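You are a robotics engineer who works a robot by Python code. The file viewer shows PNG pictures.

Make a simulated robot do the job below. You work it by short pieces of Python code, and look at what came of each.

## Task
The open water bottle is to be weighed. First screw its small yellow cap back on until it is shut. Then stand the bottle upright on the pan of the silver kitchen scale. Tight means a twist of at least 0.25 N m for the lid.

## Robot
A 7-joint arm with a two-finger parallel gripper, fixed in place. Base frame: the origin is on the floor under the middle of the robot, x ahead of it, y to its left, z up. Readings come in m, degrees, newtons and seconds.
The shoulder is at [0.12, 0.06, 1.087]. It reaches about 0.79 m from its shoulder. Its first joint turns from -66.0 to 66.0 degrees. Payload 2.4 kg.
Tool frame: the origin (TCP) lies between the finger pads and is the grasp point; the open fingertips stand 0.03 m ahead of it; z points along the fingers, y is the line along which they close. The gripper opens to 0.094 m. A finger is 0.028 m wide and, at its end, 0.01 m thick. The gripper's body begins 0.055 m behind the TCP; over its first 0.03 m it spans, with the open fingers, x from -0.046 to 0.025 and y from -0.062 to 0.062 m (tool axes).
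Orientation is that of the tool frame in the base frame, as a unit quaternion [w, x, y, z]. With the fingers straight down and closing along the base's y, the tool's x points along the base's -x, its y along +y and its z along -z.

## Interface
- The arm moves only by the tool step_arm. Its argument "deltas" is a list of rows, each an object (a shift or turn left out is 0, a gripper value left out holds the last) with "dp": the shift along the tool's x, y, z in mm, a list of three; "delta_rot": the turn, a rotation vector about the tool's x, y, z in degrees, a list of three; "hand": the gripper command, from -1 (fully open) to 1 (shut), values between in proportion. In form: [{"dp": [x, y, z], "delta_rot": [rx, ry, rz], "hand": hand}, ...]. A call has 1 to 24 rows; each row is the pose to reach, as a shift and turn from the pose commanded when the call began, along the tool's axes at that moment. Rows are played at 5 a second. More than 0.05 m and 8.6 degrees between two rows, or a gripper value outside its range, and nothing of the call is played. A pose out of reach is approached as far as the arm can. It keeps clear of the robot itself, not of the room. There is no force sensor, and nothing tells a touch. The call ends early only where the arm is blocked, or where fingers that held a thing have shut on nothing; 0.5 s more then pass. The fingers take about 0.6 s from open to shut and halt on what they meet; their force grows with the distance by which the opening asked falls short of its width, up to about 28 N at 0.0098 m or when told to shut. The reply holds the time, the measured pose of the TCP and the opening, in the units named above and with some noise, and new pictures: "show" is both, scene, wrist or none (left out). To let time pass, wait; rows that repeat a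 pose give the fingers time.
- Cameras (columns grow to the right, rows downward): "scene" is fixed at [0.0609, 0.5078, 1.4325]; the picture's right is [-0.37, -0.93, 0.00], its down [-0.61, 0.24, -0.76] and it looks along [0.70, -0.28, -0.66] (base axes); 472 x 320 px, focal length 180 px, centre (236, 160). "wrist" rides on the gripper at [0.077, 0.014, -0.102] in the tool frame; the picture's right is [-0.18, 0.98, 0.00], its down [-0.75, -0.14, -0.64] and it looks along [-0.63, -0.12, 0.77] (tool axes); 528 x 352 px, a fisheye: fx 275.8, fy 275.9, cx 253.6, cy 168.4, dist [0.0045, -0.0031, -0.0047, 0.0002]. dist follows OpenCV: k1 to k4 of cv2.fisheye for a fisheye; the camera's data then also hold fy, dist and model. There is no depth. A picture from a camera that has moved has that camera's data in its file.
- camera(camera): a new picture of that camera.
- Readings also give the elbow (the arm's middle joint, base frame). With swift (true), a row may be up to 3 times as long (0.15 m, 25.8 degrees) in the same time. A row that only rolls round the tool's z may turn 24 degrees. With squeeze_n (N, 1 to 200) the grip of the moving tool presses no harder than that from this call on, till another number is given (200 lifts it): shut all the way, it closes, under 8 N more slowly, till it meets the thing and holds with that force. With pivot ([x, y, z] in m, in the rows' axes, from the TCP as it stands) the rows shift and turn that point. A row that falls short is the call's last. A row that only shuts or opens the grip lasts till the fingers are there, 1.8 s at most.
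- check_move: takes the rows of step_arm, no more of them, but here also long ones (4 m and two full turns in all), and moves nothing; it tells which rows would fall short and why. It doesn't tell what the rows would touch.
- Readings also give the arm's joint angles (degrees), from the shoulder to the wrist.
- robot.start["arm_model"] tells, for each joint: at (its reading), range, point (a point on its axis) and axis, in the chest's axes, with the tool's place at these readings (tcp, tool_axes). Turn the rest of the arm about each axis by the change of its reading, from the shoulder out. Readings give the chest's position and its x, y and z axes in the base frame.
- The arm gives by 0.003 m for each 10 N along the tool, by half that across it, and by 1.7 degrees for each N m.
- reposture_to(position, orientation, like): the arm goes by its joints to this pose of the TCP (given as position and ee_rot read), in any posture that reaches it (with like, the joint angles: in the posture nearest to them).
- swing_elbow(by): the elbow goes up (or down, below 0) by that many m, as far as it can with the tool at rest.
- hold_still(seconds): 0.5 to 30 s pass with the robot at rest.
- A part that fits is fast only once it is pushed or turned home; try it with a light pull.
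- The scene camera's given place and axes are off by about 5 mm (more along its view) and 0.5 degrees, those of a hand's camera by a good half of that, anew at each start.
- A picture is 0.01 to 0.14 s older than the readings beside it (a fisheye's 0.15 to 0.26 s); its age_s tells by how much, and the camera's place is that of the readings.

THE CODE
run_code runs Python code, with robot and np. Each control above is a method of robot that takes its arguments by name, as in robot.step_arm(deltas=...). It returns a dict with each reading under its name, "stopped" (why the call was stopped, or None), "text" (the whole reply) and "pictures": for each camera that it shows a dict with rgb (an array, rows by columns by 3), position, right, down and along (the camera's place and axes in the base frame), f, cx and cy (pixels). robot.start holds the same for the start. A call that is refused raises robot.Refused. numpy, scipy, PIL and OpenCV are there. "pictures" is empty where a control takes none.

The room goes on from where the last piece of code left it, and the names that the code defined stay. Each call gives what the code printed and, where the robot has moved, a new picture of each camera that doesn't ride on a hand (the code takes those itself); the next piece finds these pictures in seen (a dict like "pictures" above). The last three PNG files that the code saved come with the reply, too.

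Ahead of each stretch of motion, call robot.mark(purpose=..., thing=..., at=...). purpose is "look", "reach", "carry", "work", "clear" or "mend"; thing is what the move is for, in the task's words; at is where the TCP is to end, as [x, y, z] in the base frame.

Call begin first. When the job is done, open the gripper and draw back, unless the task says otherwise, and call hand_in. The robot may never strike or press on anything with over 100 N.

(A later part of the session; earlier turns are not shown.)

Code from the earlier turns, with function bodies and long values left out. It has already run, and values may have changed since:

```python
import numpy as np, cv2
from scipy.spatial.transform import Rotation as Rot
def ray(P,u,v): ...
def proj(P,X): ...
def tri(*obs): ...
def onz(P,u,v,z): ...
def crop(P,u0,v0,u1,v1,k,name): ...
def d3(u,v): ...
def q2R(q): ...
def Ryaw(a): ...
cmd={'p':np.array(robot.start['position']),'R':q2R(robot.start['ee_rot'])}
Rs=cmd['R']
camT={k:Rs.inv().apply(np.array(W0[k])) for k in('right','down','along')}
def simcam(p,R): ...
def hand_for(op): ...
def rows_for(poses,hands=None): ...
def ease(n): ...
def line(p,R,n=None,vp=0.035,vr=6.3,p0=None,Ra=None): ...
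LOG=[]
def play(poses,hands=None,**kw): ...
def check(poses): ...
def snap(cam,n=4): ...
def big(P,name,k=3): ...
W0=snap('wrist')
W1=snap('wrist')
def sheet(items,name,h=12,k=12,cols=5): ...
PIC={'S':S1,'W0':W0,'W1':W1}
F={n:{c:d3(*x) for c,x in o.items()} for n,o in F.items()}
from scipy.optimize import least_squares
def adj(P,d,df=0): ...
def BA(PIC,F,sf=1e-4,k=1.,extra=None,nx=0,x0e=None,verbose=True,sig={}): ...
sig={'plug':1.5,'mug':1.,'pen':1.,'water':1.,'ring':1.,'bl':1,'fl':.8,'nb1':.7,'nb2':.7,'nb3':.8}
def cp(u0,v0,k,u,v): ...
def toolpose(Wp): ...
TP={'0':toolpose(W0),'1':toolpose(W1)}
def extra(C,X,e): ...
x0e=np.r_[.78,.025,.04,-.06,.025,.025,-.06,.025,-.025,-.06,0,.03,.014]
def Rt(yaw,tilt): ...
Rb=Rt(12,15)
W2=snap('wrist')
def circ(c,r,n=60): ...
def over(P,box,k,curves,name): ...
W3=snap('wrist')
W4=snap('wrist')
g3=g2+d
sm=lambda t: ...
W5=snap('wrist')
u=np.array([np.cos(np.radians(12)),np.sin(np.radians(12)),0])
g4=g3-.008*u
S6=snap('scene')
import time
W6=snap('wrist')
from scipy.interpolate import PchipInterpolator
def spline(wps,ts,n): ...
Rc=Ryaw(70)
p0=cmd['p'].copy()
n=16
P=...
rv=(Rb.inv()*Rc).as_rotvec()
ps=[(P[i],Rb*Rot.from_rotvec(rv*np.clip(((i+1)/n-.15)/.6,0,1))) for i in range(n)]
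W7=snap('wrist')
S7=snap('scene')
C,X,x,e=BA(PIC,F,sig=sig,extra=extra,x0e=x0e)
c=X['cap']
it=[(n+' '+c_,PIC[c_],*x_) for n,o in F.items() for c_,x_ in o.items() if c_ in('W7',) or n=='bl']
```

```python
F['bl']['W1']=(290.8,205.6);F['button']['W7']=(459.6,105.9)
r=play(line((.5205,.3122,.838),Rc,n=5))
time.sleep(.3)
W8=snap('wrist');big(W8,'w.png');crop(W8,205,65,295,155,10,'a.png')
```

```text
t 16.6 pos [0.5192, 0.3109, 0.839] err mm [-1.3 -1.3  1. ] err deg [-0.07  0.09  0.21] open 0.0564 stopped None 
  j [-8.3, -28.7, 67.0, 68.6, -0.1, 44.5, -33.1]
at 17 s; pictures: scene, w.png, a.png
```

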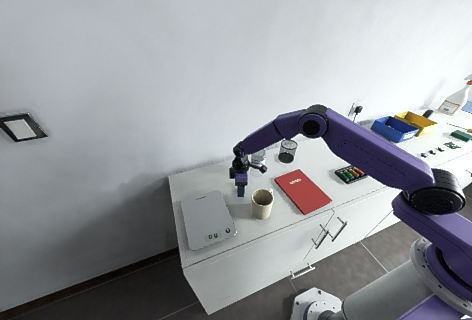

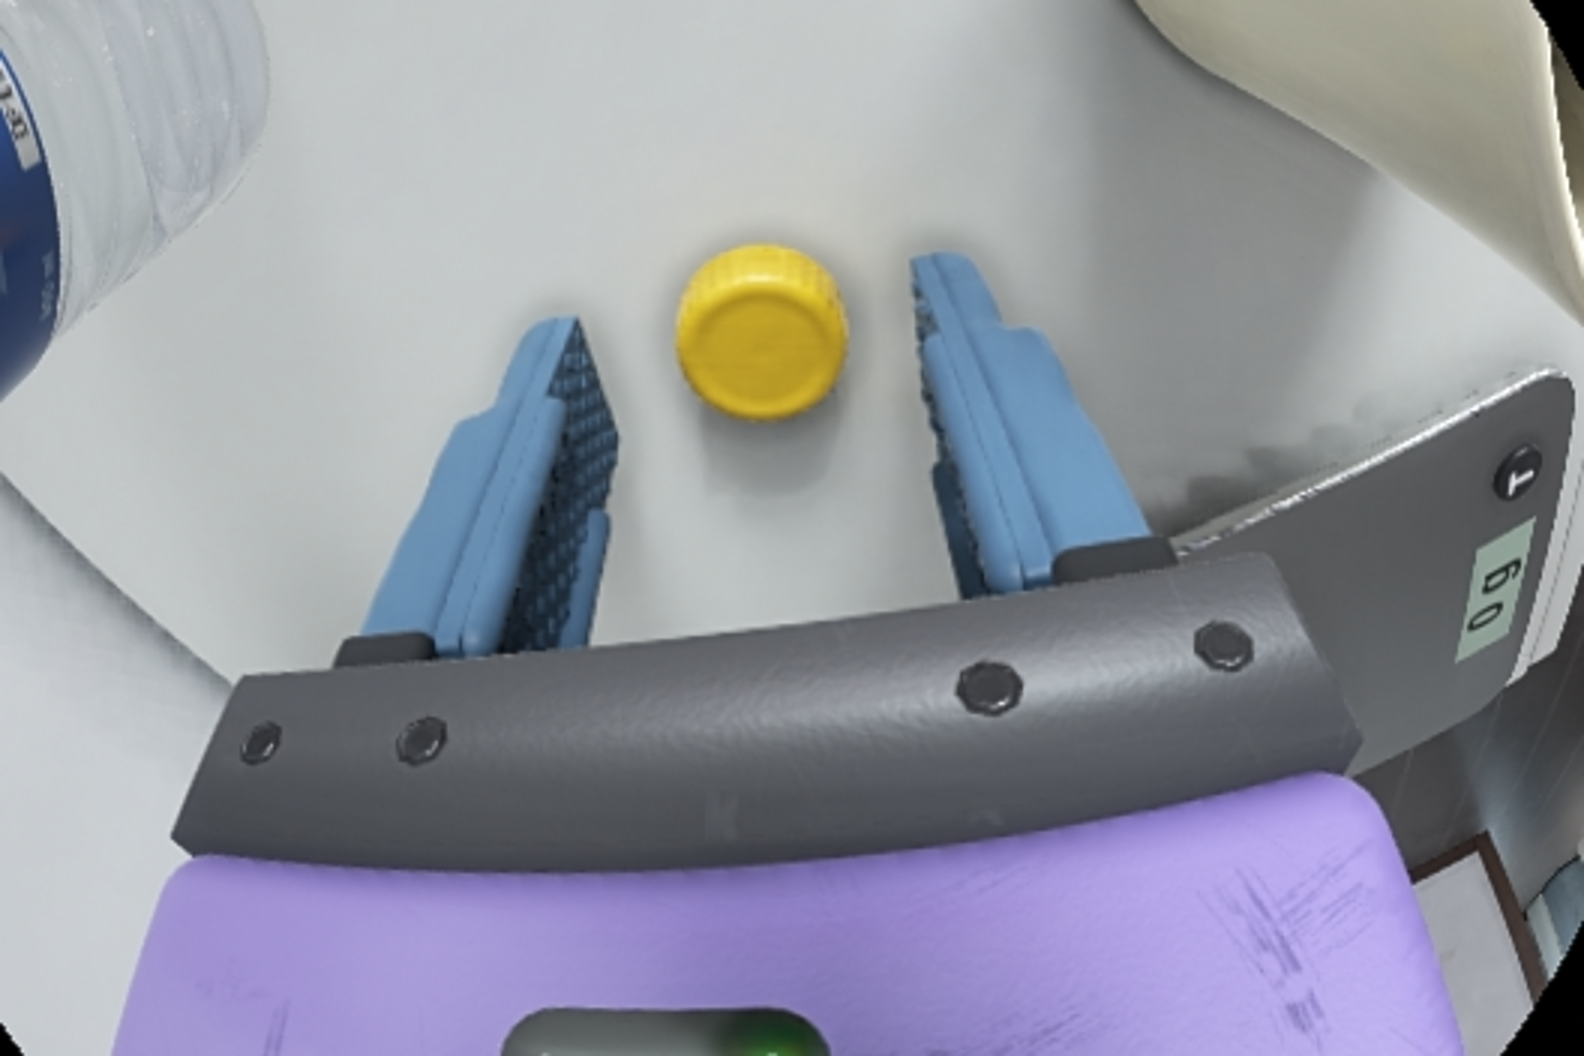

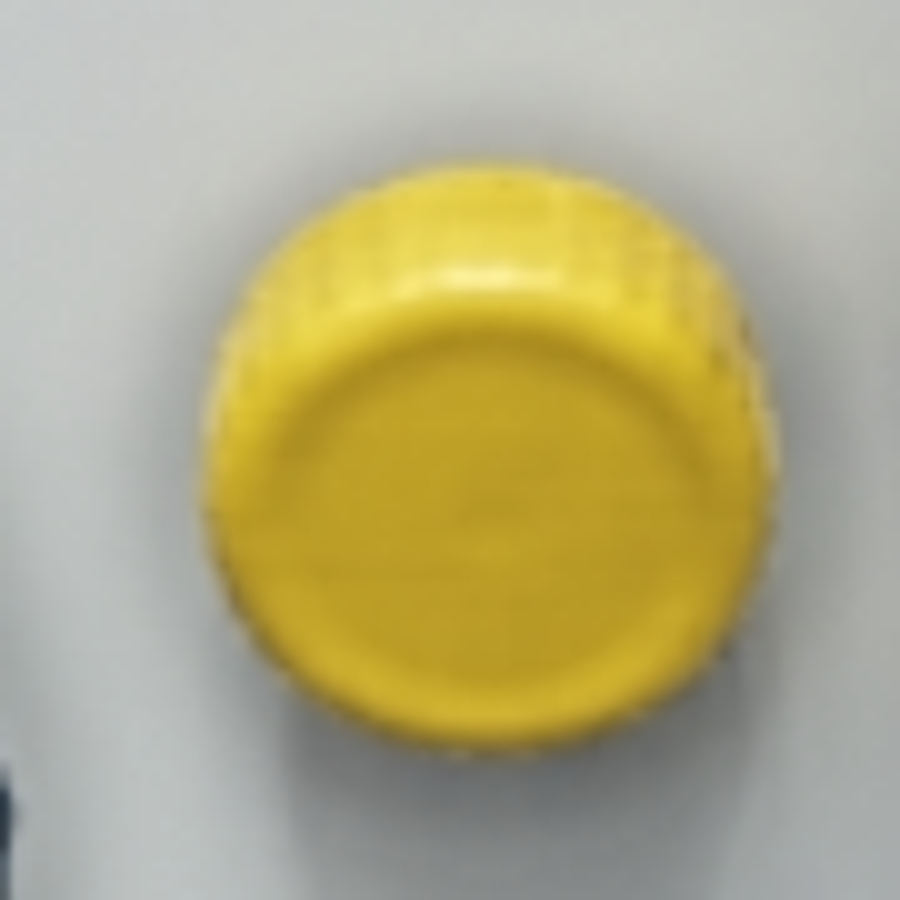

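```python
PIC['W8']=W8
F['cap']['W8']=cp(205,65,10,489,531);F['cap']['W7']=cp(228,35,16,472,518);F['button']['W8']=d3(1519,473);F['0']['W8']=d3(1485,616)
C,X,x,e=BA(PIC,F,sig=sig,extra=extra,x0e=x0e)
from scipy.ndimage import map_coordinates
def yellow_edge(P,c0,rmax,n=72):
    im=P['rgb'].astype(float);Y=((im[...,0]+im[...,1])/2-im[...,2])/(im.sum(2)/3+20)
    pts=[]
    for a in np.linspace(0,2*np.pi,n,endpoint=False):
        rr=np.arange(rmax*.4,rmax,.1);v=map_coordinates(Y,[c0[1]+rr*np.sin(a),c0[0]+rr*np.cos(a)],order=3)
        k=np.where(v>.3)[0]
        if len(k)==0: continue
        k=k[-1];pts.append((c0[0]+rr[k]*np.cos(a),c0[1]+rr[k]*np.sin(a)))
    return np.array(pts)
def capmodel(c,r,h,n=90):
    return np.vstack([circ(np.array(c)-[0,0,h],r,n),circ(np.array(c)-[0,0,.002],r,n),circ(np.array(c)-[0,0,.0006],r-.0007,n),circ(c,r-.002,n)])
def hull_res(P,pts3,edge):
    uv=proj(P,pts3).astype(np.float32);H=cv2.convexHull(uv)
    return np.array([cv2.pointPolygonTest(H,(float(a),float(b)),True) for a,b in edge])
E={'W7':yellow_edge(W7,(257,64),28),'W8':yellow_edge(W8,(253.5,111),38),'W1':yellow_edge(W1,(228,51),16)}
s=least_squares(lambda q:np.concatenate([hull_res(C[k],capmodel(q[:3],q[3],q[4]),E[k]) for k in E]),np.r_[X['cap'],.016,.014],diff_step=1e-4,x_scale=1e-3)
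print(s.x,np.std(s.fun));capfit=s.x
p,R=toolpose(W8);print(p,R.inv().apply(s.x[:3]-p),R.inv().apply(X['cap']-p))
```

```text
cost 51.47323046935976 scene [-2.9126  0.1854 -4.509 ] [-1.0762 -0.2185  0.0069] wrist [1.3368 2.325  4.8947] [-0.1653 -0.1579  0.3981] df [ 0. -0.]
cap [0.5211 0.3104 0.8066] sd [0.9 0.9 2.1] {'S': [0.5, 0.0], 'W0': [0.5, 0.1], 'W1': [0.1, -0.8], 'W7': [-0.5, 0.0], 'W8': [0.2, 0.1]}
button [0.3612 0.4265 0.8148] sd [1.1 0.9 1.7] {'S': [0.1, 0.0], 'W0': [-0.5, 0.0], 'W1': [0.3, 0.0], 'W7': [0.3, 0.2], 'W8': [-0.5, -0.2]}
0 [0.3636 0.492  0.8139] sd [1.1 1.  1.8] {'S': [0.1, -0.2], 'W0': [-0.1, -0.0], 'W1': [0.0, 0.5], 'W7': [0.1, -0.2], 'W8': [0.1, -0.0]}
fl [0.3057 0.6022 0.7946] sd [1.6 1.8 2.4] {'S': [-0.4, 0.2], 'W0': [-0.5, -0.4], 'W1': [-0.6, 0.8], 'W7': [0.5, -0.1]}
bl [0.742  0.6066 0.7956] sd [2.6 3.5 3.1] {'S': [-0.5, -0.5], 'W1': [0.8, 1.6], 'W2': [0.6, -2.2], 'W3': [-0.4, 0.2], 'W6': [-0.4, 0.2], 'W5': [-1.2, -0.1]}
nb1 [0.3146 0.1242 0.8026] sd [2.1 2.7 4.9] {'S': [-0.2, 0.7], 'W0': [-0.1, 0.3]}
nb2 [ 0.3276 -0.0257  0.8026] sd [2.4 4.1 5. ] {'S': [0.4, 0.1], 'W0': [0.3, 0.1]}
nb3 [0.5293 0.1378 0.8024] sd [2.4 2.3 4.9] {'S': [-0.5, -0.7], 'W0': [1.5, 0.2], 'W1': [-0.5, -1.0]}
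blue [ 0.404  -0.3879  0.8622] sd [11.3 35.7 22.2] {'S': [-0.0, 0.0], 'W0': [-0.0, 0.0]}
plug [ 0.6653 -0.4475  0.9784] sd [109.1 179.5  80.2] {'S': [0.3, 0.6], 'W0': [0.1, 0.4]}
mug [0.3956 0.2768 0.8928] sd [ 8.1  3.8 16. ] {'S': [0.3, 0.3], 'W0': [0.1, 0.2]}
pen [0.6359 0.     0.7972] sd [2.7 3.1 4. ] {'S': [-0.0, 0.5], 'W1': [-1.6, -2.5], 'W6': [0.7, -0.2], 'W5': [1.0, 1.0]}
water [0.678  0.1473 0.927 ] sd [2.7 1.  4.1] {'S': [-0.5, 0.7], 'W1': [0.5, -1.5], 'W2': [0.2, 0.1], 'W3': [-0.4, 1.1]}
ring [0.6783 0.1471 0.9914] sd [2.6 0.8 2.9] {'S': [-0.3, 0.1], 'W1': [-0.3, -0.4], 'W2': [0.1, -0.4], 'W3': [0.1, 0.3]}
mouth [0.6795 0.1469 1.004 ] sd [2.3 0.8 2.4] {'W1': [-0.3, -0.2], 'W2': [0.4, 0.2], 'S': [-0.5, 0.1], 'W3': [-0.2, -0.1]}
e [ 0.7938  0.0239  0.0397 -0.0638  0.0239  0.0219 -0.0638  0.024  -0.0218
 -0.0636  0.0012  0.0303  0.0134] [0.0027 0.0012 0.0007 0.0016 0.0012 0.0005 0.0016 0.0013 0.001  0.0016
 0.0005 0.001  0.0003]
[0.5216 0.3113 0.8047 0.0159 0.0144] 0.6832078120185815
[0.5219 0.3089 0.839 ] [-0.0022  0.001   0.0343] [-0.0012  0.0012  0.0324]
at 17 s; pictures: none, as the robot has not moved
```

```python
for (c_,r_),W in zip(LOG,[W1,W2,W3,W4,W5,W6,W7,W8]):
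    p,R=toolpose(W)
    print('cam-cmd',((p-c_['p'])*1000).round(1),(R*c_['R'].inv()).as_rotvec(degrees=True).round(2),' read-cmd',((r_['position']-c_['p'])*1000).round(1),(q2R(r_['ee_rot'])*c_['R'].inv()).as_rotvec(degrees=True).round(2))
for i in range(3):
    a=robot.camera(camera='wrist');print(a['pictures']['wrist']['position'],a['pictures']['wrist']['right'],a['pictures']['wrist']['age_s'],a['taken'])
print(W8['position'])
print(LOG[-1][1]['text'])
```

```text
cam-cmd [ 0.7 -1.5  0.7] [0.07 0.26 0.01]  read-cmd [ 0.2 -1.6 -0.5] [-0.04  0.11  0.03]
cam-cmd [-1.2 -1.8  1.3] [-0.02  0.22  0.16]  read-cmd [-0.9 -1.5  0.7] [-0.13  0.31  0.15]
cam-cmd [ 1.1 -0.7  0.2] [-0.06  0.24  0.24]  read-cmd [ 0.9 -1.  -0.9] [-0.14  0.19  0.37]
cam-cmd [ 0.7 -2.2  1.5] [ 0.03  0.18 -0.25]  read-cmd [ 0.7 -1.   0.5] [-0.3   0.18 -0.22]
cam-cmd [-0.9 -1.3  2.6] [ 0.13  0.15 -0.18]  read-cmd [ 0.3 -1.5  1.9] [ 0.04  0.1  -0.06]
cam-cmd [ 0.4 -1.4  1. ] [-0.14  0.12  0.14]  read-cmd [ 0.1 -0.7 -0.5] [-0.2   0.07  0.02]
cam-cmd [ 1.  -1.5  0.6] [-0.1   0.12  0.13]  read-cmd [ 0.6 -1.9 -0.4] [-0.07  0.09  0.21]
cam-cmd [ 1.4 -3.3  1. ] [-0.07  0.1   0.03]  read-cmd [-1.3 -1.3  1. ] [-0.07  0.09  0.21]
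[0.482 0.242 0.939] [-0.8612  0.5084 -0.0011] 0.25 
[0.482 0.242 0.939] [-0.8612  0.5084 -0.0011] 0.25 
[0.482 0.242 0.939] [-0.8612  0.5084 -0.0011] 0.25 
[0.482 0.242 0.939]
time_s: 16.6
position: [0.5192, 0.3109, 0.839]
ee_rot: [-0.001, -0.575, 0.818, 0.0]
opening: 0.0564
joint angles: [-8.3, -28.7, 67.0, 68.6, -0.1, 44.5, -33.1]
elbow: [0.3588, 0.1836, 1.2088]
joints allow a turn about the tool's z of: [210.0, -140.0]
chest position: [-0.0006, 0.0001, 1.1196]
chest axes: [[1.0, 0.0, 0.0], [0.0, 1.0, 0.0], [0.0, 0.0, 1.0]]
at 17 s; pictures: none, as the robot has not moved
```

```python
Ws={'W1':W1,'W2':W2,'W3':W3,'W4':W4,'W5':W5,'W6':W6,'W7':W7,'W8':W8}
rd={k:LOG[i][1] for i,k in enumerate(Ws)};Ws['W0']=W0;rd['W0']=robot.start
acc={k:[] for k in camT}
for k,W in Ws.items():
    R=q2R(rd[k]['ee_rot'])
    for a in('right','down','along'):acc[a].append(R.inv().apply(W[a]))
    acc['position'].append(R.inv().apply(W['position']-np.array(rd[k]['position'])))
camT={k:np.mean(v,0) for k,v in acc.items()};print(camT,np.std(acc['position'],0))
def fuse(W,r):
    p,R=toolpose(W);p2=np.array(r['position']);R2=q2R(r['ee_rot'])
    Q=simcam((p+p2)/2,Rot.concatenate([R,R2]).mean());Q['rgb']=W['rgb'];return Q
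for k in Ws:
    if k in PIC:PIC[k]=fuse(Ws[k],rd[k])
TP['0']=toolpose(PIC['W0'])
E['W0']=yellow_edge(W0,(263.7,131),12)
def extra2(C,X,e):
    q=e[13:]
    return np.r_[extra(C,X,e),np.concatenate([(hull_res2(C[k],capmodel(X['cap'],q[0],q[1],48),E[k][::3])+q[2])/.3 for k in E]),q[2]/.5,(X['cap'][2]-q[1]-e[0])/.0005]
from scipy.spatial import ConvexHull
def hull_res2(P,pts3,edge):
    H=ConvexHull(proj(P,pts3));return -(edge@H.equations[:,:2].T+H.equations[:,2]).max(1)
C,X,x,e=BA(PIC,F,sig=sig,extra=extra2,x0e=np.r_[x0e,.016,.014,0])
p,R=toolpose(PIC['W8']);print(p,R.inv().apply(X['cap']-p))
def toolcam(x):
    return adj(simcam([0,0,0],Rot.identity()),x[6:12])
TC=toolcam(x);print(TC['position'])
def intool(Cw,Xp):
    M=np.array([Cw['right'],Cw['down'],Cw['along']]);Mt=np.array([TC['right'],TC['down'],TC['along']])
    return TC['position']+Mt.T@(M@(Xp-Cw['position']))
print(intool(C['W8'],X['cap']))
```

```text
{'right': array([-0.1848,  0.9828,  0.0005]), 'down': array([-0.7534, -0.1413, -0.6422]), 'along': array([-0.631 , -0.1191,  0.7666]), 'position': array([ 0.0767,  0.0142, -0.1007])} [0.0006 0.001  0.0005]
cost 86.01793326968053 scene [-4.2407 -0.6951 -6.6258] [-1.2248 -0.0851 -0.1262] wrist [1.5549 2.8144 3.8278] [ 0.1075 -0.1471  0.102 ] df [ 0. -0.]
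cap [0.5203 0.3104 0.8069] sd [0.8 0.8 1.9] {'S': [0.4, -0.2], 'W0': [0.3, 0.9], 'W1': [0.2, 0.6], 'W7': [0.1, 0.1], 'W8': [0.0, -0.2]}
button [0.3589 0.4265 0.8141] sd [1.  0.9 1.7] {'S': [0.2, 0.1], 'W0': [-0.7, 0.1], 'W1': [0.4, 0.5], 'W7': [0.5, 0.2], 'W8': [-0.5, -0.4]}
0 [0.3612 0.4922 0.8131] sd [1.  1.  1.8] {'S': [0.1, -0.0], 'W0': [-0.2, 0.1], 'W1': [0.1, 0.9], 'W7': [0.3, -0.2], 'W8': [0.1, -0.0]}
fl [0.3028 0.6024 0.7936] sd [1.4 1.8 2.3] {'S': [-0.3, 0.4], 'W0': [-0.6, -0.3], 'W1': [-0.6, 0.9], 'W7': [0.5, -0.0]}
bl [0.7382 0.6048 0.7945] sd [2.3 3.3 2.9] {'S': [-0.0, -0.4], 'W1': [1.1, 1.4], 'W2': [0.7, -1.9], 'W3': [-0.4, 0.5], 'W6': [-0.4, 0.1], 'W5': [-1.2, -0.2]}
nb1 [0.3129 0.1234 0.8023] sd [2.  2.6 4.7] {'S': [-0.3, 0.6], 'W0': [-0.2, 0.2]}
nb2 [ 0.3264 -0.027   0.8023] sd [2.3 3.9 4.8] {'S': [0.2, 0.1], 'W0': [0.1, 0.1]}
nb3 [0.5271 0.1366 0.8022] sd [2.2 2.1 4.8] {'S': [-0.3, -0.7], 'W0': [0.8, 0.2], 'W1': [-0.3, -0.7]}
blue [ 0.4125 -0.4172  0.8455] sd [11.6 37.  23. ] {'S': [-0.1, 0.1], 'W0': [-0.1, 0.1]}
plug [ 0.7048 -0.5118  0.9501] sd [125.9 207.   92.8] {'S': [0.2, 0.4], 'W0': [0.1, 0.3]}
mug [0.3931 0.2772 0.8942] sd [ 7.9  3.7 15.8] {'S': [0.3, 0.2], 'W0': [0.1, 0.1]}
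pen [ 0.6354 -0.0022  0.7963] sd [2.5 2.8 3.6] {'S': [0.0, 0.4], 'W1': [-1.5, -1.7], 'W6': [0.5, 0.0], 'W5': [0.9, 0.4]}
water [0.6762 0.1464 0.9272] sd [2.6 0.9 4.1] {'S': [-0.4, 0.6], 'W1': [0.7, -1.2], 'W2': [0.3, 0.2], 'W3': [-0.4, 0.9]}
ring [0.6765 0.1464 0.9919] sd [2.6 0.8 2.9] {'S': [-0.1, 0.0], 'W1': [-0.3, -0.0], 'W2': [0.1, -0.5], 'W3': [0.1, 0.2]}
mouth [0.6778 0.1463 1.0046] sd [2.2 0.7 2.4] {'W1': [-0.3, 0.2], 'W2': [0.4, 0.1], 'S': [-0.3, -0.0], 'W3': [-0.2, -0.2]}
e [ 0.793   0.0239  0.0399 -0.0652  0.0239  0.022  -0.0651  0.024  -0.0219
 -0.0651  0.0015  0.03    0.0135  0.016   0.0139 -0.2688] [0.002  0.0012 0.0007 0.0016 0.0012 0.0005 0.0016 0.0013 0.001  0.0016
 0.0005 0.0009 0.0003 0.0002 0.0004 0.1091]
[0.5203 0.31   0.8386] [-0.0004  0.0001  0.0317]
[ 0.0719  0.0148 -0.0996]
[0.     0.0008 0.031 ]
at 17 s; pictures: none, as the robot has not moved
```

```python
gc=cmd['p']+[0,0,-.012]
ps=line(gc,Rc,n=3)+[(gc,Rc)]*2
r=play(ps,[hand_for(.05),hand_for(.045),hand_for(.04),hand_for(.032),1])
time.sleep(.3)
W9=fuse(snap('wrist'),r);big(W9,'w.png');crop(W9,205,70,295,160,10,'a.png')
```

```text
t 18.2 pos [0.5212, 0.3112, 0.8301] err mm [ 0.7 -1.   4.1] err deg [0.   0.   0.21] open 0.0305 stopped None 
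  j [-8.4, -28.4, 68.2, 67.9, 0.0, 43.9, -33.3]
at 18 s; pictures: scene, w.png, a.png
```

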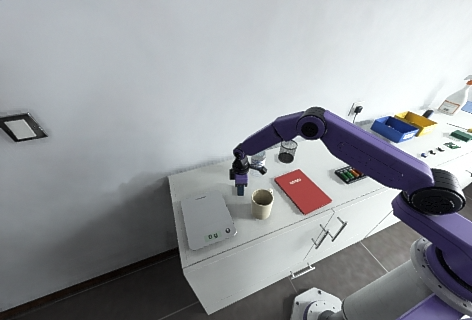

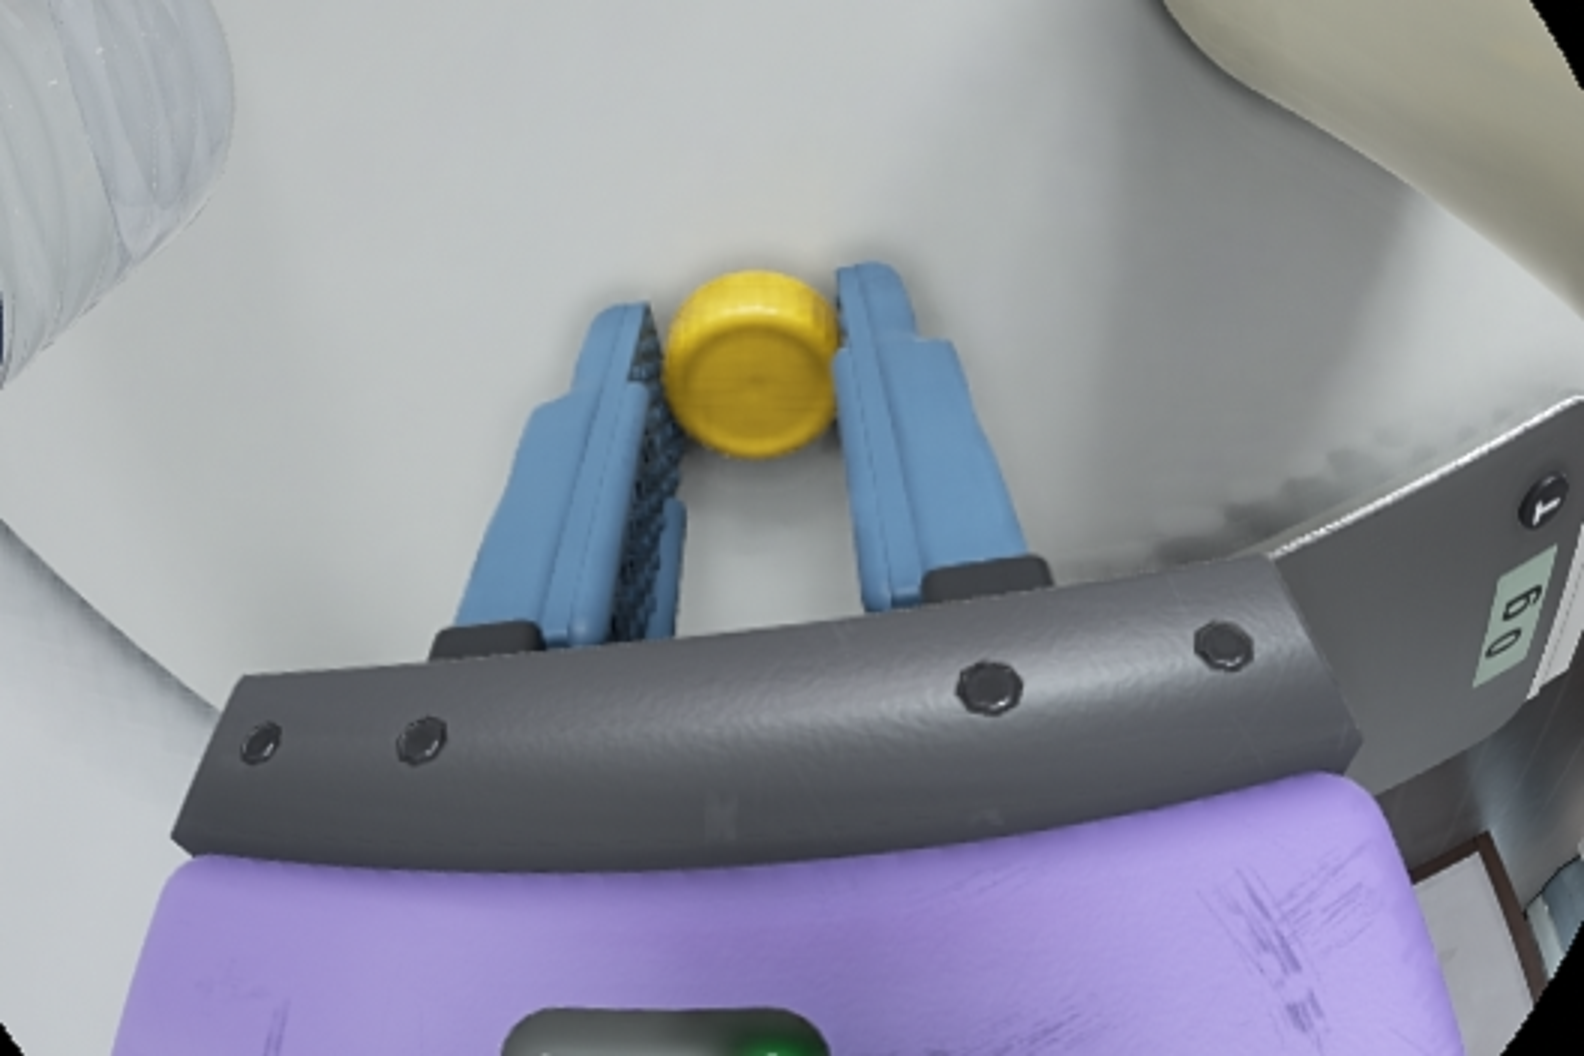

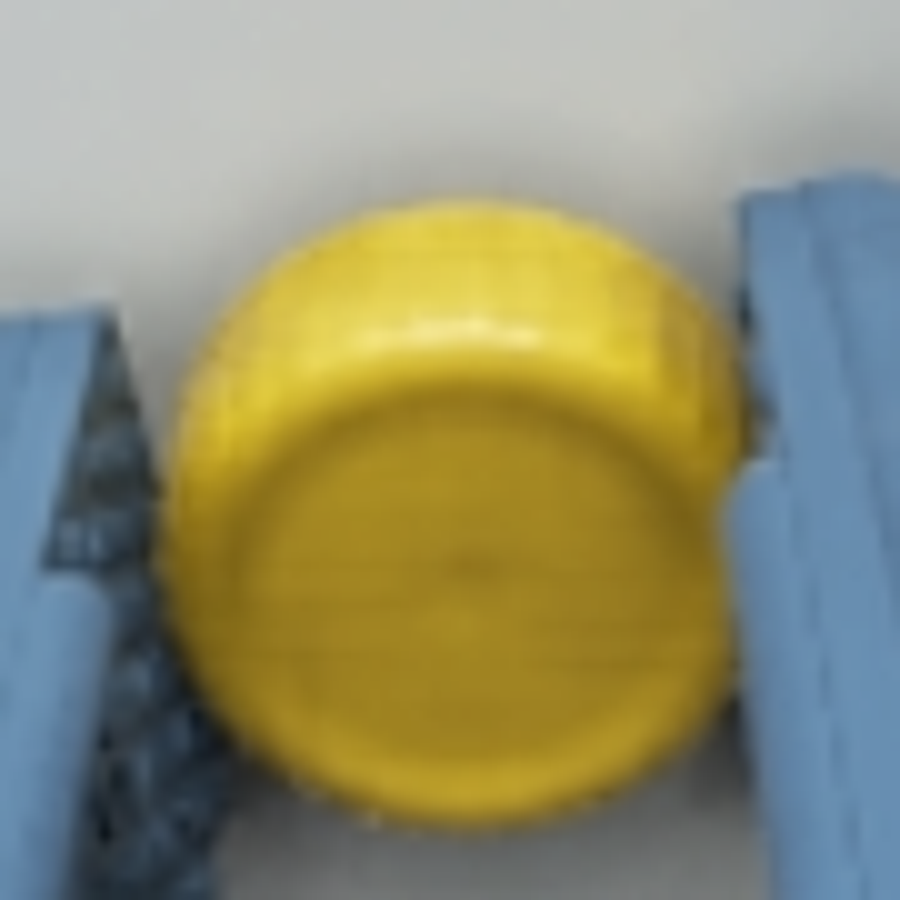

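```python
AM=robot.start['arm_model']
def fk(j):
    p=np.array(AM['tcp']);R=Rot.from_matrix(np.array(AM['tool_axes']).T)
    for i in range(6,-1,-1):
        a=np.array(AM['axis'][i]);a=a/np.linalg.norm(a);Q=Rot.from_rotvec(a*np.radians(j[i]-AM['at'][i]));c=np.array(AM['point'][i])
        p=c+Q.apply(p-c);R=Q*R
    return p+np.array(robot.start['chest position']),R
def rep(L):
    for c_,r_ in L:
        p,R=fk(r_['joint angles'])
        print('fk-cmd',((p-c_['p'])*1000).round(1),(R*c_['R'].inv()).as_rotvec(degrees=True).round(2),' read-cmd',((r_['position']-c_['p'])*1000).round(1),(q2R(r_['ee_rot'])*c_['R'].inv()).as_rotvec(degrees=True).round(2))
rep(LOG)
print(toolpose(snap('wrist',1))[0])
uv=cp(205,70,10,460,592)
for z in(.016,.019,.022,.025):print(onz(TC,*uv,z))
PIC['W9']=W9
C9=adj(W9,x[6:12])
print(proj(C9,[X['cap'],X['button'],X['0']]),uv,d3(1544,501),d3(1502,641))
```

```text
fk-cmd [ 0.4 -1.4 -0.4] [0.01 0.14 0.07]  read-cmd [ 0.2 -1.6 -0.5] [-0.04  0.11  0.03]
fk-cmd [-0.2 -2.7 -0.3] [-0.12  0.26  0.17]  read-cmd [-0.9 -1.5  0.7] [-0.13  0.31  0.15]
fk-cmd [ 0.5 -1.4 -0.4] [-0.15  0.15  0.21]  read-cmd [ 0.9 -1.  -0.9] [-0.14  0.19  0.37]
fk-cmd [-0.1 -1.   0.3] [-0.2   0.12 -0.24]  read-cmd [ 0.7 -1.   0.5] [-0.3   0.18 -0.22]
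fk-cmd [-0.2 -1.3  1.5] [ 0.02  0.17 -0.28]  read-cmd [ 0.3 -1.5  1.9] [ 0.04  0.1  -0.06]
fk-cmd [ 0.9 -0.9  0.5] [-0.15 -0.02  0.12]  read-cmd [ 0.1 -0.7 -0.5] [-0.2   0.07  0.02]
fk-cmd [ 0.8 -2.  -1.2] [-0.12  0.03  0.06]  read-cmd [ 0.6 -1.9 -0.4] [-0.07  0.09  0.21]
fk-cmd [-1.  -0.9 -0.5] [-0.11  0.04  0.17]  read-cmd [-1.3 -1.3  1. ] [-0.07  0.09  0.21]
fk-cmd [ 0.4 -1.4  3.8] [ 0.  -0.   0.1]  read-cmd [ 0.7 -1.   4.1] [0.   0.   0.21]
[0.521  0.311  0.8307]
[ 0.0023 -0.0002  0.016 ]
[ 0.0005 -0.0005  0.019 ]
[-0.0013 -0.0009  0.022 ]
[-0.0031 -0.0013  0.025 ]
[[252.3582 123.1185]
 [510.3626 161.8174]
 [498.1928 209.6907]] (250.55, 128.75) (514.3333333333334, 166.66666666666666) (500.3333333333333, 213.33333333333334)
at 18 s; pictures: none, as the robot has not moved
```

```python
LAG={}  # picture -> (world shift, world rotvec) of its last row, backwards
def lastrow(pa,Ra,pb,Rb_,n):
    f=1-ease(n)[-2];return ((np.array(pa)-pb)*f,(Ra*Rb_.inv()).as_rotvec()*f)
cs_=[l[0] for l in LOG]
LAG['W1']=lastrow(robot.start['position'],Rs,cs_[0]['p'],cs_[0]['R'],8)
LAG['W2']=lastrow(cs_[0]['p'],cs_[0]['R'],cs_[1]['p'],cs_[1]['R'],8)
LAG['W3']=lastrow(cs_[1]['p'],cs_[1]['R'],cs_[2]['p'],cs_[2]['R'],5)
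LAG['W5']=(np.array([0,0,.0017]),np.zeros(3))
LAG['W7']=(P[-2]-P[-1],np.zeros(3))
LAG['W8']=lastrow(cs_[6]['p'],cs_[6]['R'],cs_[7]['p'],cs_[7]['R'],5)
print(LAG)
F['cap']['W9']=uv;F['button']['W9']=d3(1544,501);F['0']['W9']=d3(1502,641)
PIC['W4']=fuse(W4,rd['W4']);F['bl']['W4']=d3(1527,238)
def lagged(k,s):
    if k not in LAG:return PIC[k]
    p,R=TPs[k];Q=simcam(p+LAG[k][0]*s,Rot.from_rotvec(LAG[k][1]*s)*R);Q['rgb']=PIC[k]['rgb'];return Q
def BA2(extra,x0e,show=None):
    global TPs
    names=list(F);ws=[c for c in PIC if c[0]=='W'];TPs={k:toolpose(PIC[k]) for k in ws}
    X0=np.array([X[n] if n in X else tri(*[(PIC[c],*x) for c,x in F[n].items()])[0] for n in names])
    rad=np.radians
    pri=np.r_[[.005,.005,.008]+[rad(.5)]*3+[.003,.003,.004]+[rad(.3)]*3,.5,([.0005]*3+[rad(.06)]*3+[.15])*len(ws)]
    def unpack(x):
        C={c:adj(PIC[c],x[:6]) for c in PIC if c[0]=='S'}
        for i,c in enumerate(ws):C[c]=adj(adj(lagged(c,x[12]+x[19+7*i]),x[13+7*i:19+7*i]),x[6:12])
        o=len(pri)
        return C,dict(zip(names,x[o:o+3*len(names)].reshape(-1,3))),x[o+3*len(names):]
    def res(x):
        C,X,e=unpack(x);r=[x[:len(pri)]/pri]
        for n in names:
            for c,uv in F[n].items():r.append((proj(C[c],X[n])[0]-uv)/sig.get((n,c),sig.get(n,.4)))
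        r.append(extra(C,X,e));return np.concatenate(r)
    x0=np.r_[np.zeros(len(pri)),X0.ravel(),x0e]
    s=least_squares(res,x0,x_scale=np.r_[pri,np.ones(len(x0)-len(pri))*.003],loss='soft_l1',f_scale=2.5,max_nfev=15)
    C,X_,e=unpack(s.x);sd=np.sqrt(np.diag(np.linalg.pinv(s.jac.T@s.jac)))
    print('cost',s.cost,'scene',s.x[:3]*1000,np.degrees(s.x[3:6]),'wrist',s.x[6:9]*1000,np.degrees(s.x[9:12]),'lag',{c:round(s.x[12]+s.x[19+7*i],2) for i,c in enumerate(ws) if c in LAG})
    for i,n in enumerate(names):
        if show is None or n in show:print(n,X_[n],'sd',(sd[len(pri)+3*i:len(pri)+3*i+3]*1000).round(1),{c:(proj(C[c],X_[n])[0]-uv).round(1).tolist() for c,uv in F[n].items()})
    print('e',e,sd[-len(e):])
    return C,X_,s.x,e
sig[('cap','W9')]=np.array([3,.5])
C,X,x,e=BA2(extra2,np.r_[x0e,.016,.014,0]);TC=toolcam(x);print(TC['position'],intool(C['W9'],X['cap']))
```

```text
{'W1': (array([-0.0167,  0.0012,  0.0092]), array([ 0.0002,  0.0001, -0.064 ])), 'W2': (array([-0.0154,  0.0145,  0.0023]), array([-0.0103,  0.019 ,  0.0467])), 'W3': (array([-0.0025, -0.0004,  0.0106]), array([-0.,  0., -0.])), 'W5': (array([0.    , 0.    , 0.0017]), array([0., 0., 0.])), 'W7': (array([0.    , 0.    , 0.0142]), array([0., 0., 0.])), 'W8': (array([ 0.0005, -0.    ,  0.0114]), array([0., 0., 0.]))}
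cost 140.26065631034845 scene [-4.0907  3.9281 -4.4794] [-0.8755 -0.0851 -0.035 ] wrist [1.2162 0.1991 7.5569] [-0.2085  0.0095 -0.0212] lag {'W1': np.float64(0.31), 'W2': np.float64(0.14), 'W3': np.float64(0.12), 'W7': np.float64(0.31), 'W5': np.float64(0.22), 'W8': np.float64(0.25)}
cap [0.5205 0.3113 0.8066] sd [0.7 0.8 2.2] {'S': [0.2, 0.0], 'W0': [0.4, 0.9], 'W1': [0.2, 0.8], 'W7': [0.1, 0.2], 'W8': [0.0, 0.0], 'W9': [2.4, -1.3]}
button [0.3595 0.4261 0.8152] sd [0.9 0.8 2. ] {'S': [0.2, 0.0], 'W0': [-0.6, 0.3], 'W1': [0.4, -0.1], 'W7': [0.9, 0.5], 'W8': [-0.2, 0.2], 'W9': [-0.7, -0.5]}
0 [0.3617 0.4914 0.8141] sd [1.  0.9 2. ] {'S': [0.2, -0.1], 'W0': [-0.1, 0.4], 'W1': [0.4, 0.2], 'W7': [0.3, -0.2], 'W8': [-0.1, 0.1], 'W9': [-0.1, -0.0]}
fl [0.3035 0.602  0.7932] sd [1.4 1.8 2.7] {'S': [-0.5, 0.8], 'W0': [-0.2, -0.3], 'W1': [0.2, 0.2], 'W7': [-0.2, -0.3]}
bl [0.738  0.6045 0.7938] sd [2.3 3.7 3.5] {'S': [-0.1, 0.0], 'W1': [1.6, 0.3], 'W2': [0.8, -0.1], 'W3': [-0.3, 0.2], 'W6': [0.3, 0.2], 'W5': [-0.7, -0.4], 'W4': [-0.6, 0.6]}
nb1 [0.3134 0.1239 0.8021] sd [2.  2.8 5. ] {'S': [-0.1, 0.7], 'W0': [-1.0, -0.1]}
nb2 [ 0.3268 -0.0265  0.8021] sd [2.3 4.2 5.1] {'S': [0.5, 0.1], 'W0': [-0.9, -0.1]}
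nb3 [0.5269 0.137  0.802 ] sd [2.3 2.2 5. ] {'S': [-0.3, -0.5], 'W0': [0.1, 0.1], 'W1': [-0.8, -0.4]}
blue [ 0.4132 -0.4165  0.8448] sd [12.6 38.9 24.5] {'S': [-0.0, 0.1], 'W0': [-1.0, 0.0]}
plug [ 0.7048 -0.5118  0.9501] sd [127.3 208.8  92.6] {'S': [0.2, 0.5], 'W0': [-0.9, 0.4]}
mug [0.3931 0.2774 0.8942] sd [ 7.9  3.7 15.7] {'S': [0.4, 0.2], 'W0': [-0.3, 0.2]}
pen [ 0.636  -0.0016  0.7957] sd [3.3 3.9 5.6] {'S': [-0.1, 0.6], 'W1': [-1.2, -0.8], 'W6': [-1.1, -0.9], 'W5': [-0.7, -0.7]}
water [0.676  0.1468 0.9273] sd [2.8 0.9 4.4] {'S': [-0.4, 0.7], 'W1': [0.9, -0.4], 'W2': [0.2, 0.9], 'W3': [-1.2, -0.2]}
ring [0.6758 0.1469 0.9917] sd [2.8 0.8 3.2] {'S': [-0.2, 0.2], 'W1': [0.3, 0.7], 'W2': [-0.1, 0.5], 'W3': [-0.6, -0.2]}
mouth [0.6756 0.1469 1.0053] sd [2.5 0.7 2.8] {'W1': [0.0, 0.6], 'W2': [0.4, 0.5], 'S': [-0.2, 0.1], 'W3': [-0.5, -0.5]}
e [ 0.786   0.0238  0.0397 -0.0609  0.0235  0.0199 -0.0609  0.0237 -0.0225
 -0.0607  0.0011  0.0326  0.0136  0.0157  0.0144 -0.    ] [0.0032 0.0012 0.0007 0.0019 0.0013 0.0011 0.0019 0.0013 0.001  0.0019
 0.0005 0.0015 0.0003 0.0002 0.0004 0.1117]
[ 0.0715  0.0144 -0.095 ] [-0.0002  0.0006  0.0235]
at 18 s; pictures: none, as the robot has not moved
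```

```python
import scipy.optimize as so
def least_squares(f,x0,**kw):
    if 'max_nfev' in kw:
        k2=dict(kw);k2.pop('loss');k2.pop('f_scale');k2['max_nfev']=12
        s=so.least_squares(f,x0,**k2);return so.least_squares(f,s.x,**kw)
    return so.least_squares(f,x0,**kw)
t0=time.time()
C,X,x,e=BA2(extra2,e);TC=toolcam(x);print(TC['position'],intool(C['W9'],X['cap']),time.time()-t0)
```

```text
cost 40.68099400967402 scene [-3.7674  1.4001 -3.4178] [-0.8742 -0.0494  0.017 ] wrist [1.6255 1.9675 5.5063] [-0.3092 -0.0651 -0.0583] lag {'W1': np.float64(0.34), 'W2': np.float64(0.18), 'W3': np.float64(0.11), 'W7': np.float64(0.35), 'W5': np.float64(0.24), 'W8': np.float64(0.32)}
cap [0.52   0.3108 0.8124] sd [0.7 0.8 1.8] {'S': [0.3, -0.2], 'W0': [0.3, 0.9], 'W1': [0.2, 0.7], 'W7': [0.1, 0.1], 'W8': [0.0, -0.1], 'W9': [2.4, -0.2]}
button [0.3601 0.4257 0.819 ] sd [0.9 0.8 1.7] {'S': [0.1, 0.2], 'W0': [-0.5, 0.2], 'W1': [0.2, -0.1], 'W7': [0.5, 0.4], 'W8': [-0.3, -0.1], 'W9': [-0.3, -0.2]}
0 [0.3624 0.4907 0.8179] sd [0.9 0.9 1.7] {'S': [0.1, 0.0], 'W0': [-0.0, 0.3], 'W1': [0.2, 0.1], 'W7': [-0.0, -0.3], 'W8': [-0.1, -0.1], 'W9': [0.2, 0.3]}
fl [0.3051 0.5993 0.7992] sd [1.3 1.7 2.2] {'S': [-0.3, 0.3], 'W0': [-0.3, 0.2], 'W1': [0.0, -0.0], 'W7': [0.0, 0.0]}
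bl [0.7357 0.5992 0.7997] sd [2.  3.2 2.8] {'S': [0.5, -0.2], 'W1': [1.1, -0.6], 'W2': [0.3, 0.2], 'W3': [0.0, 0.1], 'W6': [0.1, 0.2], 'W5': [-0.8, -0.3], 'W4': [-0.2, 0.3]}
nb1 [0.3143 0.1265 0.8093] sd [1.9 2.5 4.6] {'S': [-0.4, 0.4], 'W0': [-0.2, 0.1]}
nb2 [ 0.3277 -0.022   0.8092] sd [2.2 3.9 4.7] {'S': [0.0, -0.2], 'W0': [0.0, -0.1]}
nb3 [0.5252 0.1389 0.8092] sd [2.2 2.1 4.7] {'S': [-0.3, -0.7], 'W0': [0.5, -0.1], 'W1': [-0.2, -0.4]}
blue [ 0.4249 -0.4454  0.8284] sd [12.4 39.3 24.3] {'S': [-0.1, 0.1], 'W0': [-0.1, 0.1]}
plug [ 0.7414 -0.5671  0.9279] sd [143.4 234.5 103.9] {'S': [0.1, 0.1], 'W0': [0.0, 0.1]}
mug [0.3933 0.2779 0.8989] sd [ 7.8  3.6 15.5] {'S': [0.2, 0.2], 'W0': [0.1, 0.1]}
pen [0.6354 0.0012 0.8017] sd [2.5 2.7 3.5] {'S': [-0.4, 0.3], 'W1': [-0.7, 0.2], 'W6': [-0.1, -0.2], 'W5': [0.3, -0.1]}
water [0.6716 0.1472 0.9364] sd [2.7 0.9 4.2] {'S': [-0.1, 0.1], 'W1': [-0.0, -0.2], 'W2': [0.4, 0.7], 'W3': [-0.3, -0.3]}
ring [0.6717 0.1472 0.998 ] sd [2.6 0.7 3. ] {'S': [0.1, -0.1], 'W1': [-0.1, 0.2], 'W2': [-0.2, -0.1], 'W3': [0.2, -0.0]}
mouth [0.6723 0.1471 1.0105] sd [2.4 0.7 2.6] {'W1': [-0.1, 0.1], 'W2': [0.0, 0.0], 'S': [0.0, -0.0], 'W3': [-0.0, -0.1]}
e [ 0.7988  0.024   0.0397 -0.0639  0.024   0.0219 -0.0639  0.0241 -0.0217
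 -0.0639  0.0011  0.0299  0.0134  0.0156  0.0136 -0.1538] [0.0019 0.0012 0.0007 0.0016 0.0012 0.0005 0.0016 0.0013 0.0009 0.0016
 0.0005 0.0009 0.0003 0.0002 0.0004 0.1039]
[ 0.0714  0.0148 -0.0977] [0.0006 0.0009 0.0178] 4.9278342723846436
at 18 s; pictures: none, as the robot has not moved
```

```python
def extra3(C,X,e): return np.r_[extra2(C,X,e),(e[0]+e[11]-.8303)/.0004,(e[0]-.8)/.0007]
C,X,x,e=BA2(extra3,e,show=['cap','mouth','ring','0']);TC=toolcam(x)
ct=onz(TC,*F['cap']['W9'],.8303-X['cap'][2]);print(TC['position'],ct)
gc2=gc+Rc.apply([np.clip(ct[0],-.002,.002),0,0]);gc2[2]=.8333
robot.mark(purpose='mend',thing='small yellow cap (grip it 3 mm higher)',at=gc2.tolist())
r=play([(gc+[0,0,.003],Rc),(gc+[0,0,.003],Rc),(gc+[0,0,.0035],Rc),(gc2,Rc),(gc2,Rc),(gc2,Rc)],[hand_for(.037)]*5+[1])
W10=fuse(snap('wrist'),r);crop(W10,205,70,295,160,10,'a.png');rep(LOG[-1:]);print(toolpose(W10)[0])
```

```text
cost 41.177595195459176 scene [-4.1227  1.61   -3.8073] [-0.8147  0.0136  0.0323] wrist [1.8179 1.9663 4.7891] [-0.3577 -0.1165 -0.0532] lag {'W1': np.float64(0.34), 'W2': np.float64(0.19), 'W3': np.float64(0.14), 'W7': np.float64(0.36), 'W5': np.float64(0.25), 'W8': np.float64(0.34)}
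cap [0.5197 0.3104 0.8135] sd [0.6 0.7 0.8] {'S': [0.3, -0.2], 'W0': [0.3, 0.9], 'W1': [0.1, 0.7], 'W7': [0.1, 0.1], 'W8': [0.0, -0.1], 'W9': [2.3, -0.1]}
0 [0.3623 0.4903 0.8187] sd [0.9 0.8 1.2] {'S': [0.1, 0.0], 'W0': [-0.0, 0.3], 'W1': [0.2, 0.1], 'W7': [-0.0, -0.2], 'W8': [-0.1, -0.1], 'W9': [0.2, 0.3]}
ring [0.6706 0.1472 0.9994] sd [2.3 0.7 2.4] {'S': [0.1, -0.1], 'W1': [-0.0, 0.3], 'W2': [-0.2, -0.1], 'W3': [0.1, -0.0]}
mouth [0.671  0.1471 1.0119] sd [2.  0.7 1.9] {'W1': [-0.0, 0.1], 'W2': [0.0, 0.0], 'S': [0.0, -0.0], 'W3': [-0.0, -0.0]}
e [ 0.8001  0.0244  0.0399 -0.0643  0.0244  0.0221 -0.0643  0.0244 -0.0216
 -0.0643  0.0013  0.0301  0.0135  0.0156  0.0135 -0.1283] [0.0006 0.0011 0.0007 0.0013 0.0012 0.0004 0.0013 0.0012 0.0009 0.0013
 0.0004 0.0006 0.0003 0.0002 0.0003 0.0994]
[ 0.0718  0.0151 -0.0983] [ 0.0013 -0.0001  0.0168]
t 20.1 pos [0.5209, 0.3097, 0.8336] err mm [ 0.8 -1.3  0.3] err deg [0.   0.   0.21] open 0.0305 stopped None 
  j [-8.3, -28.5, 67.5, 68.4, 0.0, 44.0, -33.3]
fk-cmd [ 0.8 -0.5  0.7] [ 0.06 -0.08  0.1 ]  read-cmd [ 0.8 -1.3  0.3] [0.   0.   0.21]
[0.5212 0.3093 0.8339]
at 20 s; pictures: scene, a.png
```

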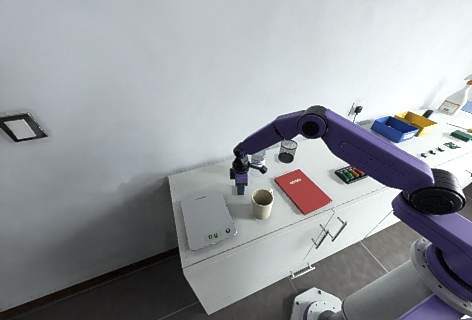

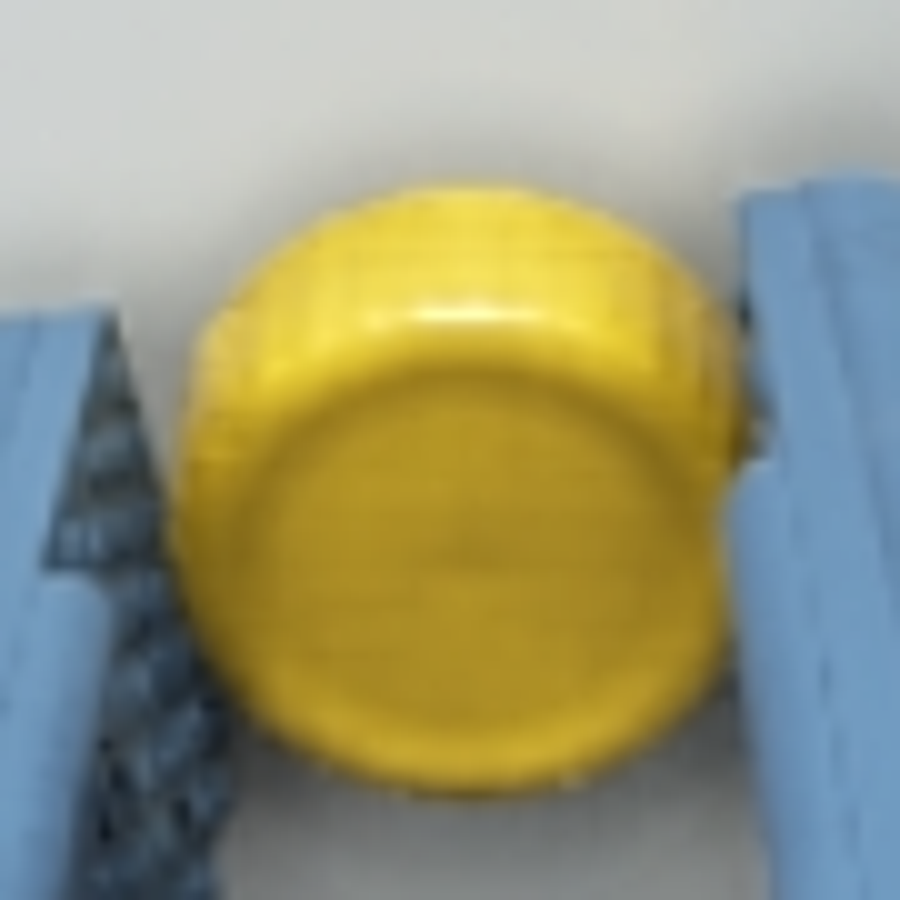

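```python
CAPUV=cp(205,70,10,468,566)
print('cap in tool',onz(TC,*CAPUV,.0203))
m6=d3(763,440.5);r6=d3(759,381)
B=onz(C['W6'],*m6,1.012);print('mouth',B,onz(C['W6'],*r6,.9994),onz(C['S'],*cp(200,110,10,600,305),.9994))
p,R=toolpose(PIC['W7']);o,d=ray(C['S'],*cp(200,110,10,693,425));nrm=R.apply([-.18,.98,0]);Y=o+d*((p-o)@nrm)/(d@nrm);print('cam outer',R.inv().apply(Y-p))
print('back edge',onz(C['W3'],*d3(960,129),.8),onz(C['W3'],*d3(960,146),.8))
p0=cmd['p'].copy();n=21
P=spline([p0,p0+[0,0,.02],p0+[0,0,.13],[.527,.298,1.055],[.562,.24,1.085],[B[0],B[1]+.001,1.078],[B[0],B[1]+.001,1.0775]],[0,.06,.22,.42,.68,.95,1],n)
yaws=70+(185-70)*np.clip((np.arange(1,n+1)-5)/15,0,1)
ps=[(P[i],Ryaw(yaws[i])) for i in range(n)]
print(np.c_[P,yaws]);c=check(ps)
over(C['W6'],(205,85,305,185),9,[circ(B,.0128),circ(B-[0,0,.0125],.016)],'a.png')
```

```text
cap in tool [0.0006 0.0002 0.0203]
mouth [0.5862 0.1983 1.012 ] [0.5872 0.1983 0.9994] [0.5895 0.1969 0.9994]
cam outer [ 0.0997  0.0183 -0.1163]
back edge [0.7342 0.2343 0.8   ] [0.7421 0.2357 0.8   ]
[[  0.5201   0.311    0.8483  70.    ]
 [  0.5201   0.311    0.8727  70.    ]
 [  0.5201   0.311    0.908   70.    ]
 [  0.5201   0.311    0.9445  70.    ]
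 [  0.5201   0.3108   0.9734  70.    ]
 [  0.521    0.3091   1.0002  77.6667]
 [  0.5227   0.3059   1.0248  85.3333]
 [  0.5249   0.3018   1.0445  93.    ]
 [  0.5275   0.2971   1.0566 100.6667]
 [  0.532    0.2894   1.0651 108.3333]
 [  0.5386   0.2785   1.0726 116.    ]
 [  0.5462   0.2659   1.0787 123.6667]
 [  0.5539   0.2534   1.0829 131.3333]
 [  0.5605   0.2425   1.0849 139.    ]
 [  0.5659   0.2335   1.0847 146.6667]
 [  0.5716   0.2239   1.0837 154.3333]
 [  0.5771   0.2146   1.0821 162.    ]
 [  0.5818   0.2067   1.0804 169.6667]
 [  0.585    0.2012   1.0789 177.3333]
 [  0.5862   0.1993   1.078  185.    ]
 [  0.5862   0.1993   1.0775 185.    ]]
every row is in reach
at 20 s; pictures: scene, a.png
```

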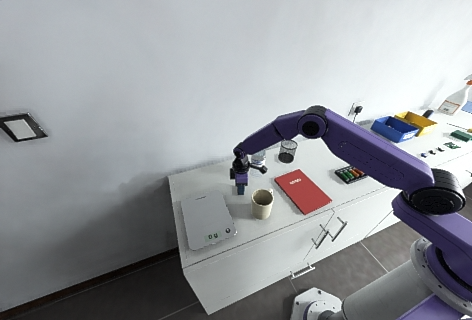

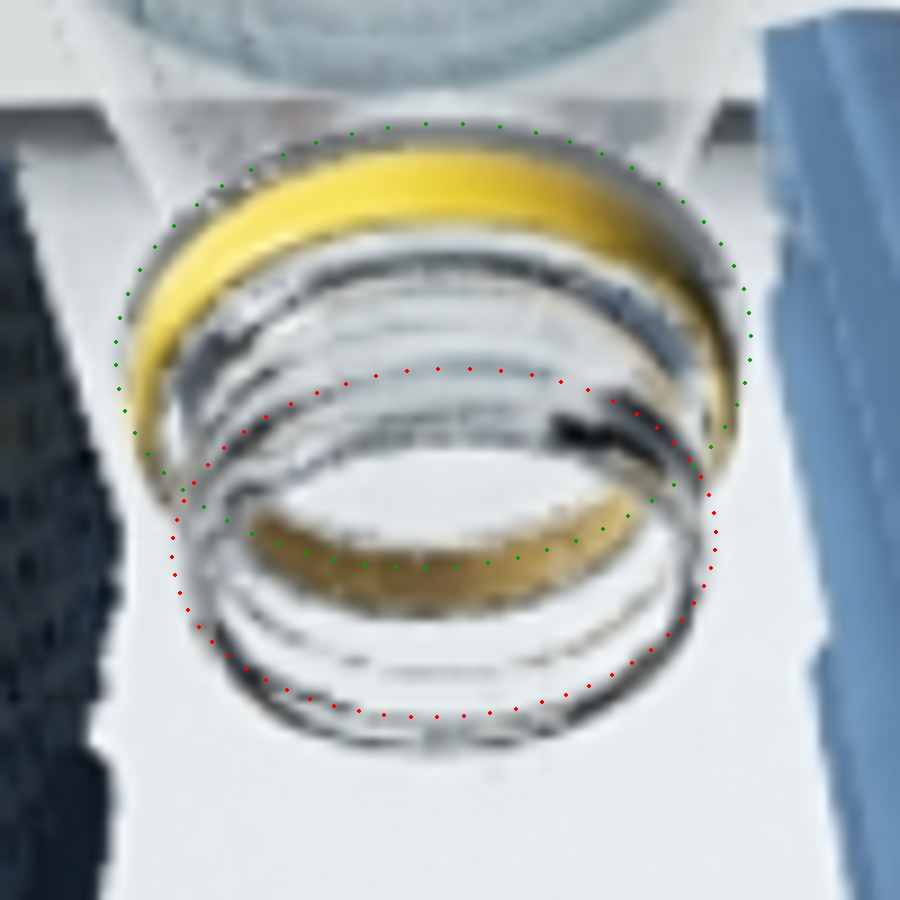

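```python
m6=cp(205,85,9,443,578);B=onz(C['W6'],*m6,1.0125);print(B)
P=spline([p0,p0+[0,0,.02],p0+[0,0,.13],[.527,.298,1.055],[.562,.24,1.09],[B[0],B[1]+.001,1.085],[B[0],B[1]+.001,1.085]],[0,.06,.22,.42,.68,.95,1],n)
ps=[(P[i],Ryaw(yaws[i])) for i in range(n)];ps.append(ps[-1])
robot.mark(purpose='carry',thing='small yellow cap',at=[float(B[0]),float(B[1]),1.04])
r=play(ps);print(r['text'])
W11=fuse(snap('wrist'),r);big(W11,'w.png');S11=snap('scene');crop(S11,210,90,310,190,10,'s.png');crop(W11,205,40,305,140,10,'a.png')
```

```text
[0.5871 0.1982 1.0125]
t 24.6 pos [0.5879, 0.1986, 1.0851] err mm [ 0.8 -0.6  0.1] err deg [-0.23  0.1   0.16] open 0.0305 stopped None 
  j [4.2, -28.9, 46.7, 52.6, -0.1, 80.8, -160.5]
time_s: 24.6
position: [0.5879, 0.1986, 1.0851]
ee_rot: [0.002, 0.999, 0.045, -0.001]
opening: 0.0305
joint angles: [4.2, -28.9, 46.7, 52.6, -0.1, 80.8, -160.5]
elbow: [0.3416, 0.088, 1.2994]
joints allow a turn about the tool's z of: [340.0, -10.0]
chest position: [-0.0006, 0.0001, 1.1196]
chest axes: [[1.0, 0.0, 0.0], [0.0, 1.0, 0.0], [0.0, 0.0, 1.0]]
at 25 s; pictures: scene, w.png, s.png, a.png
```

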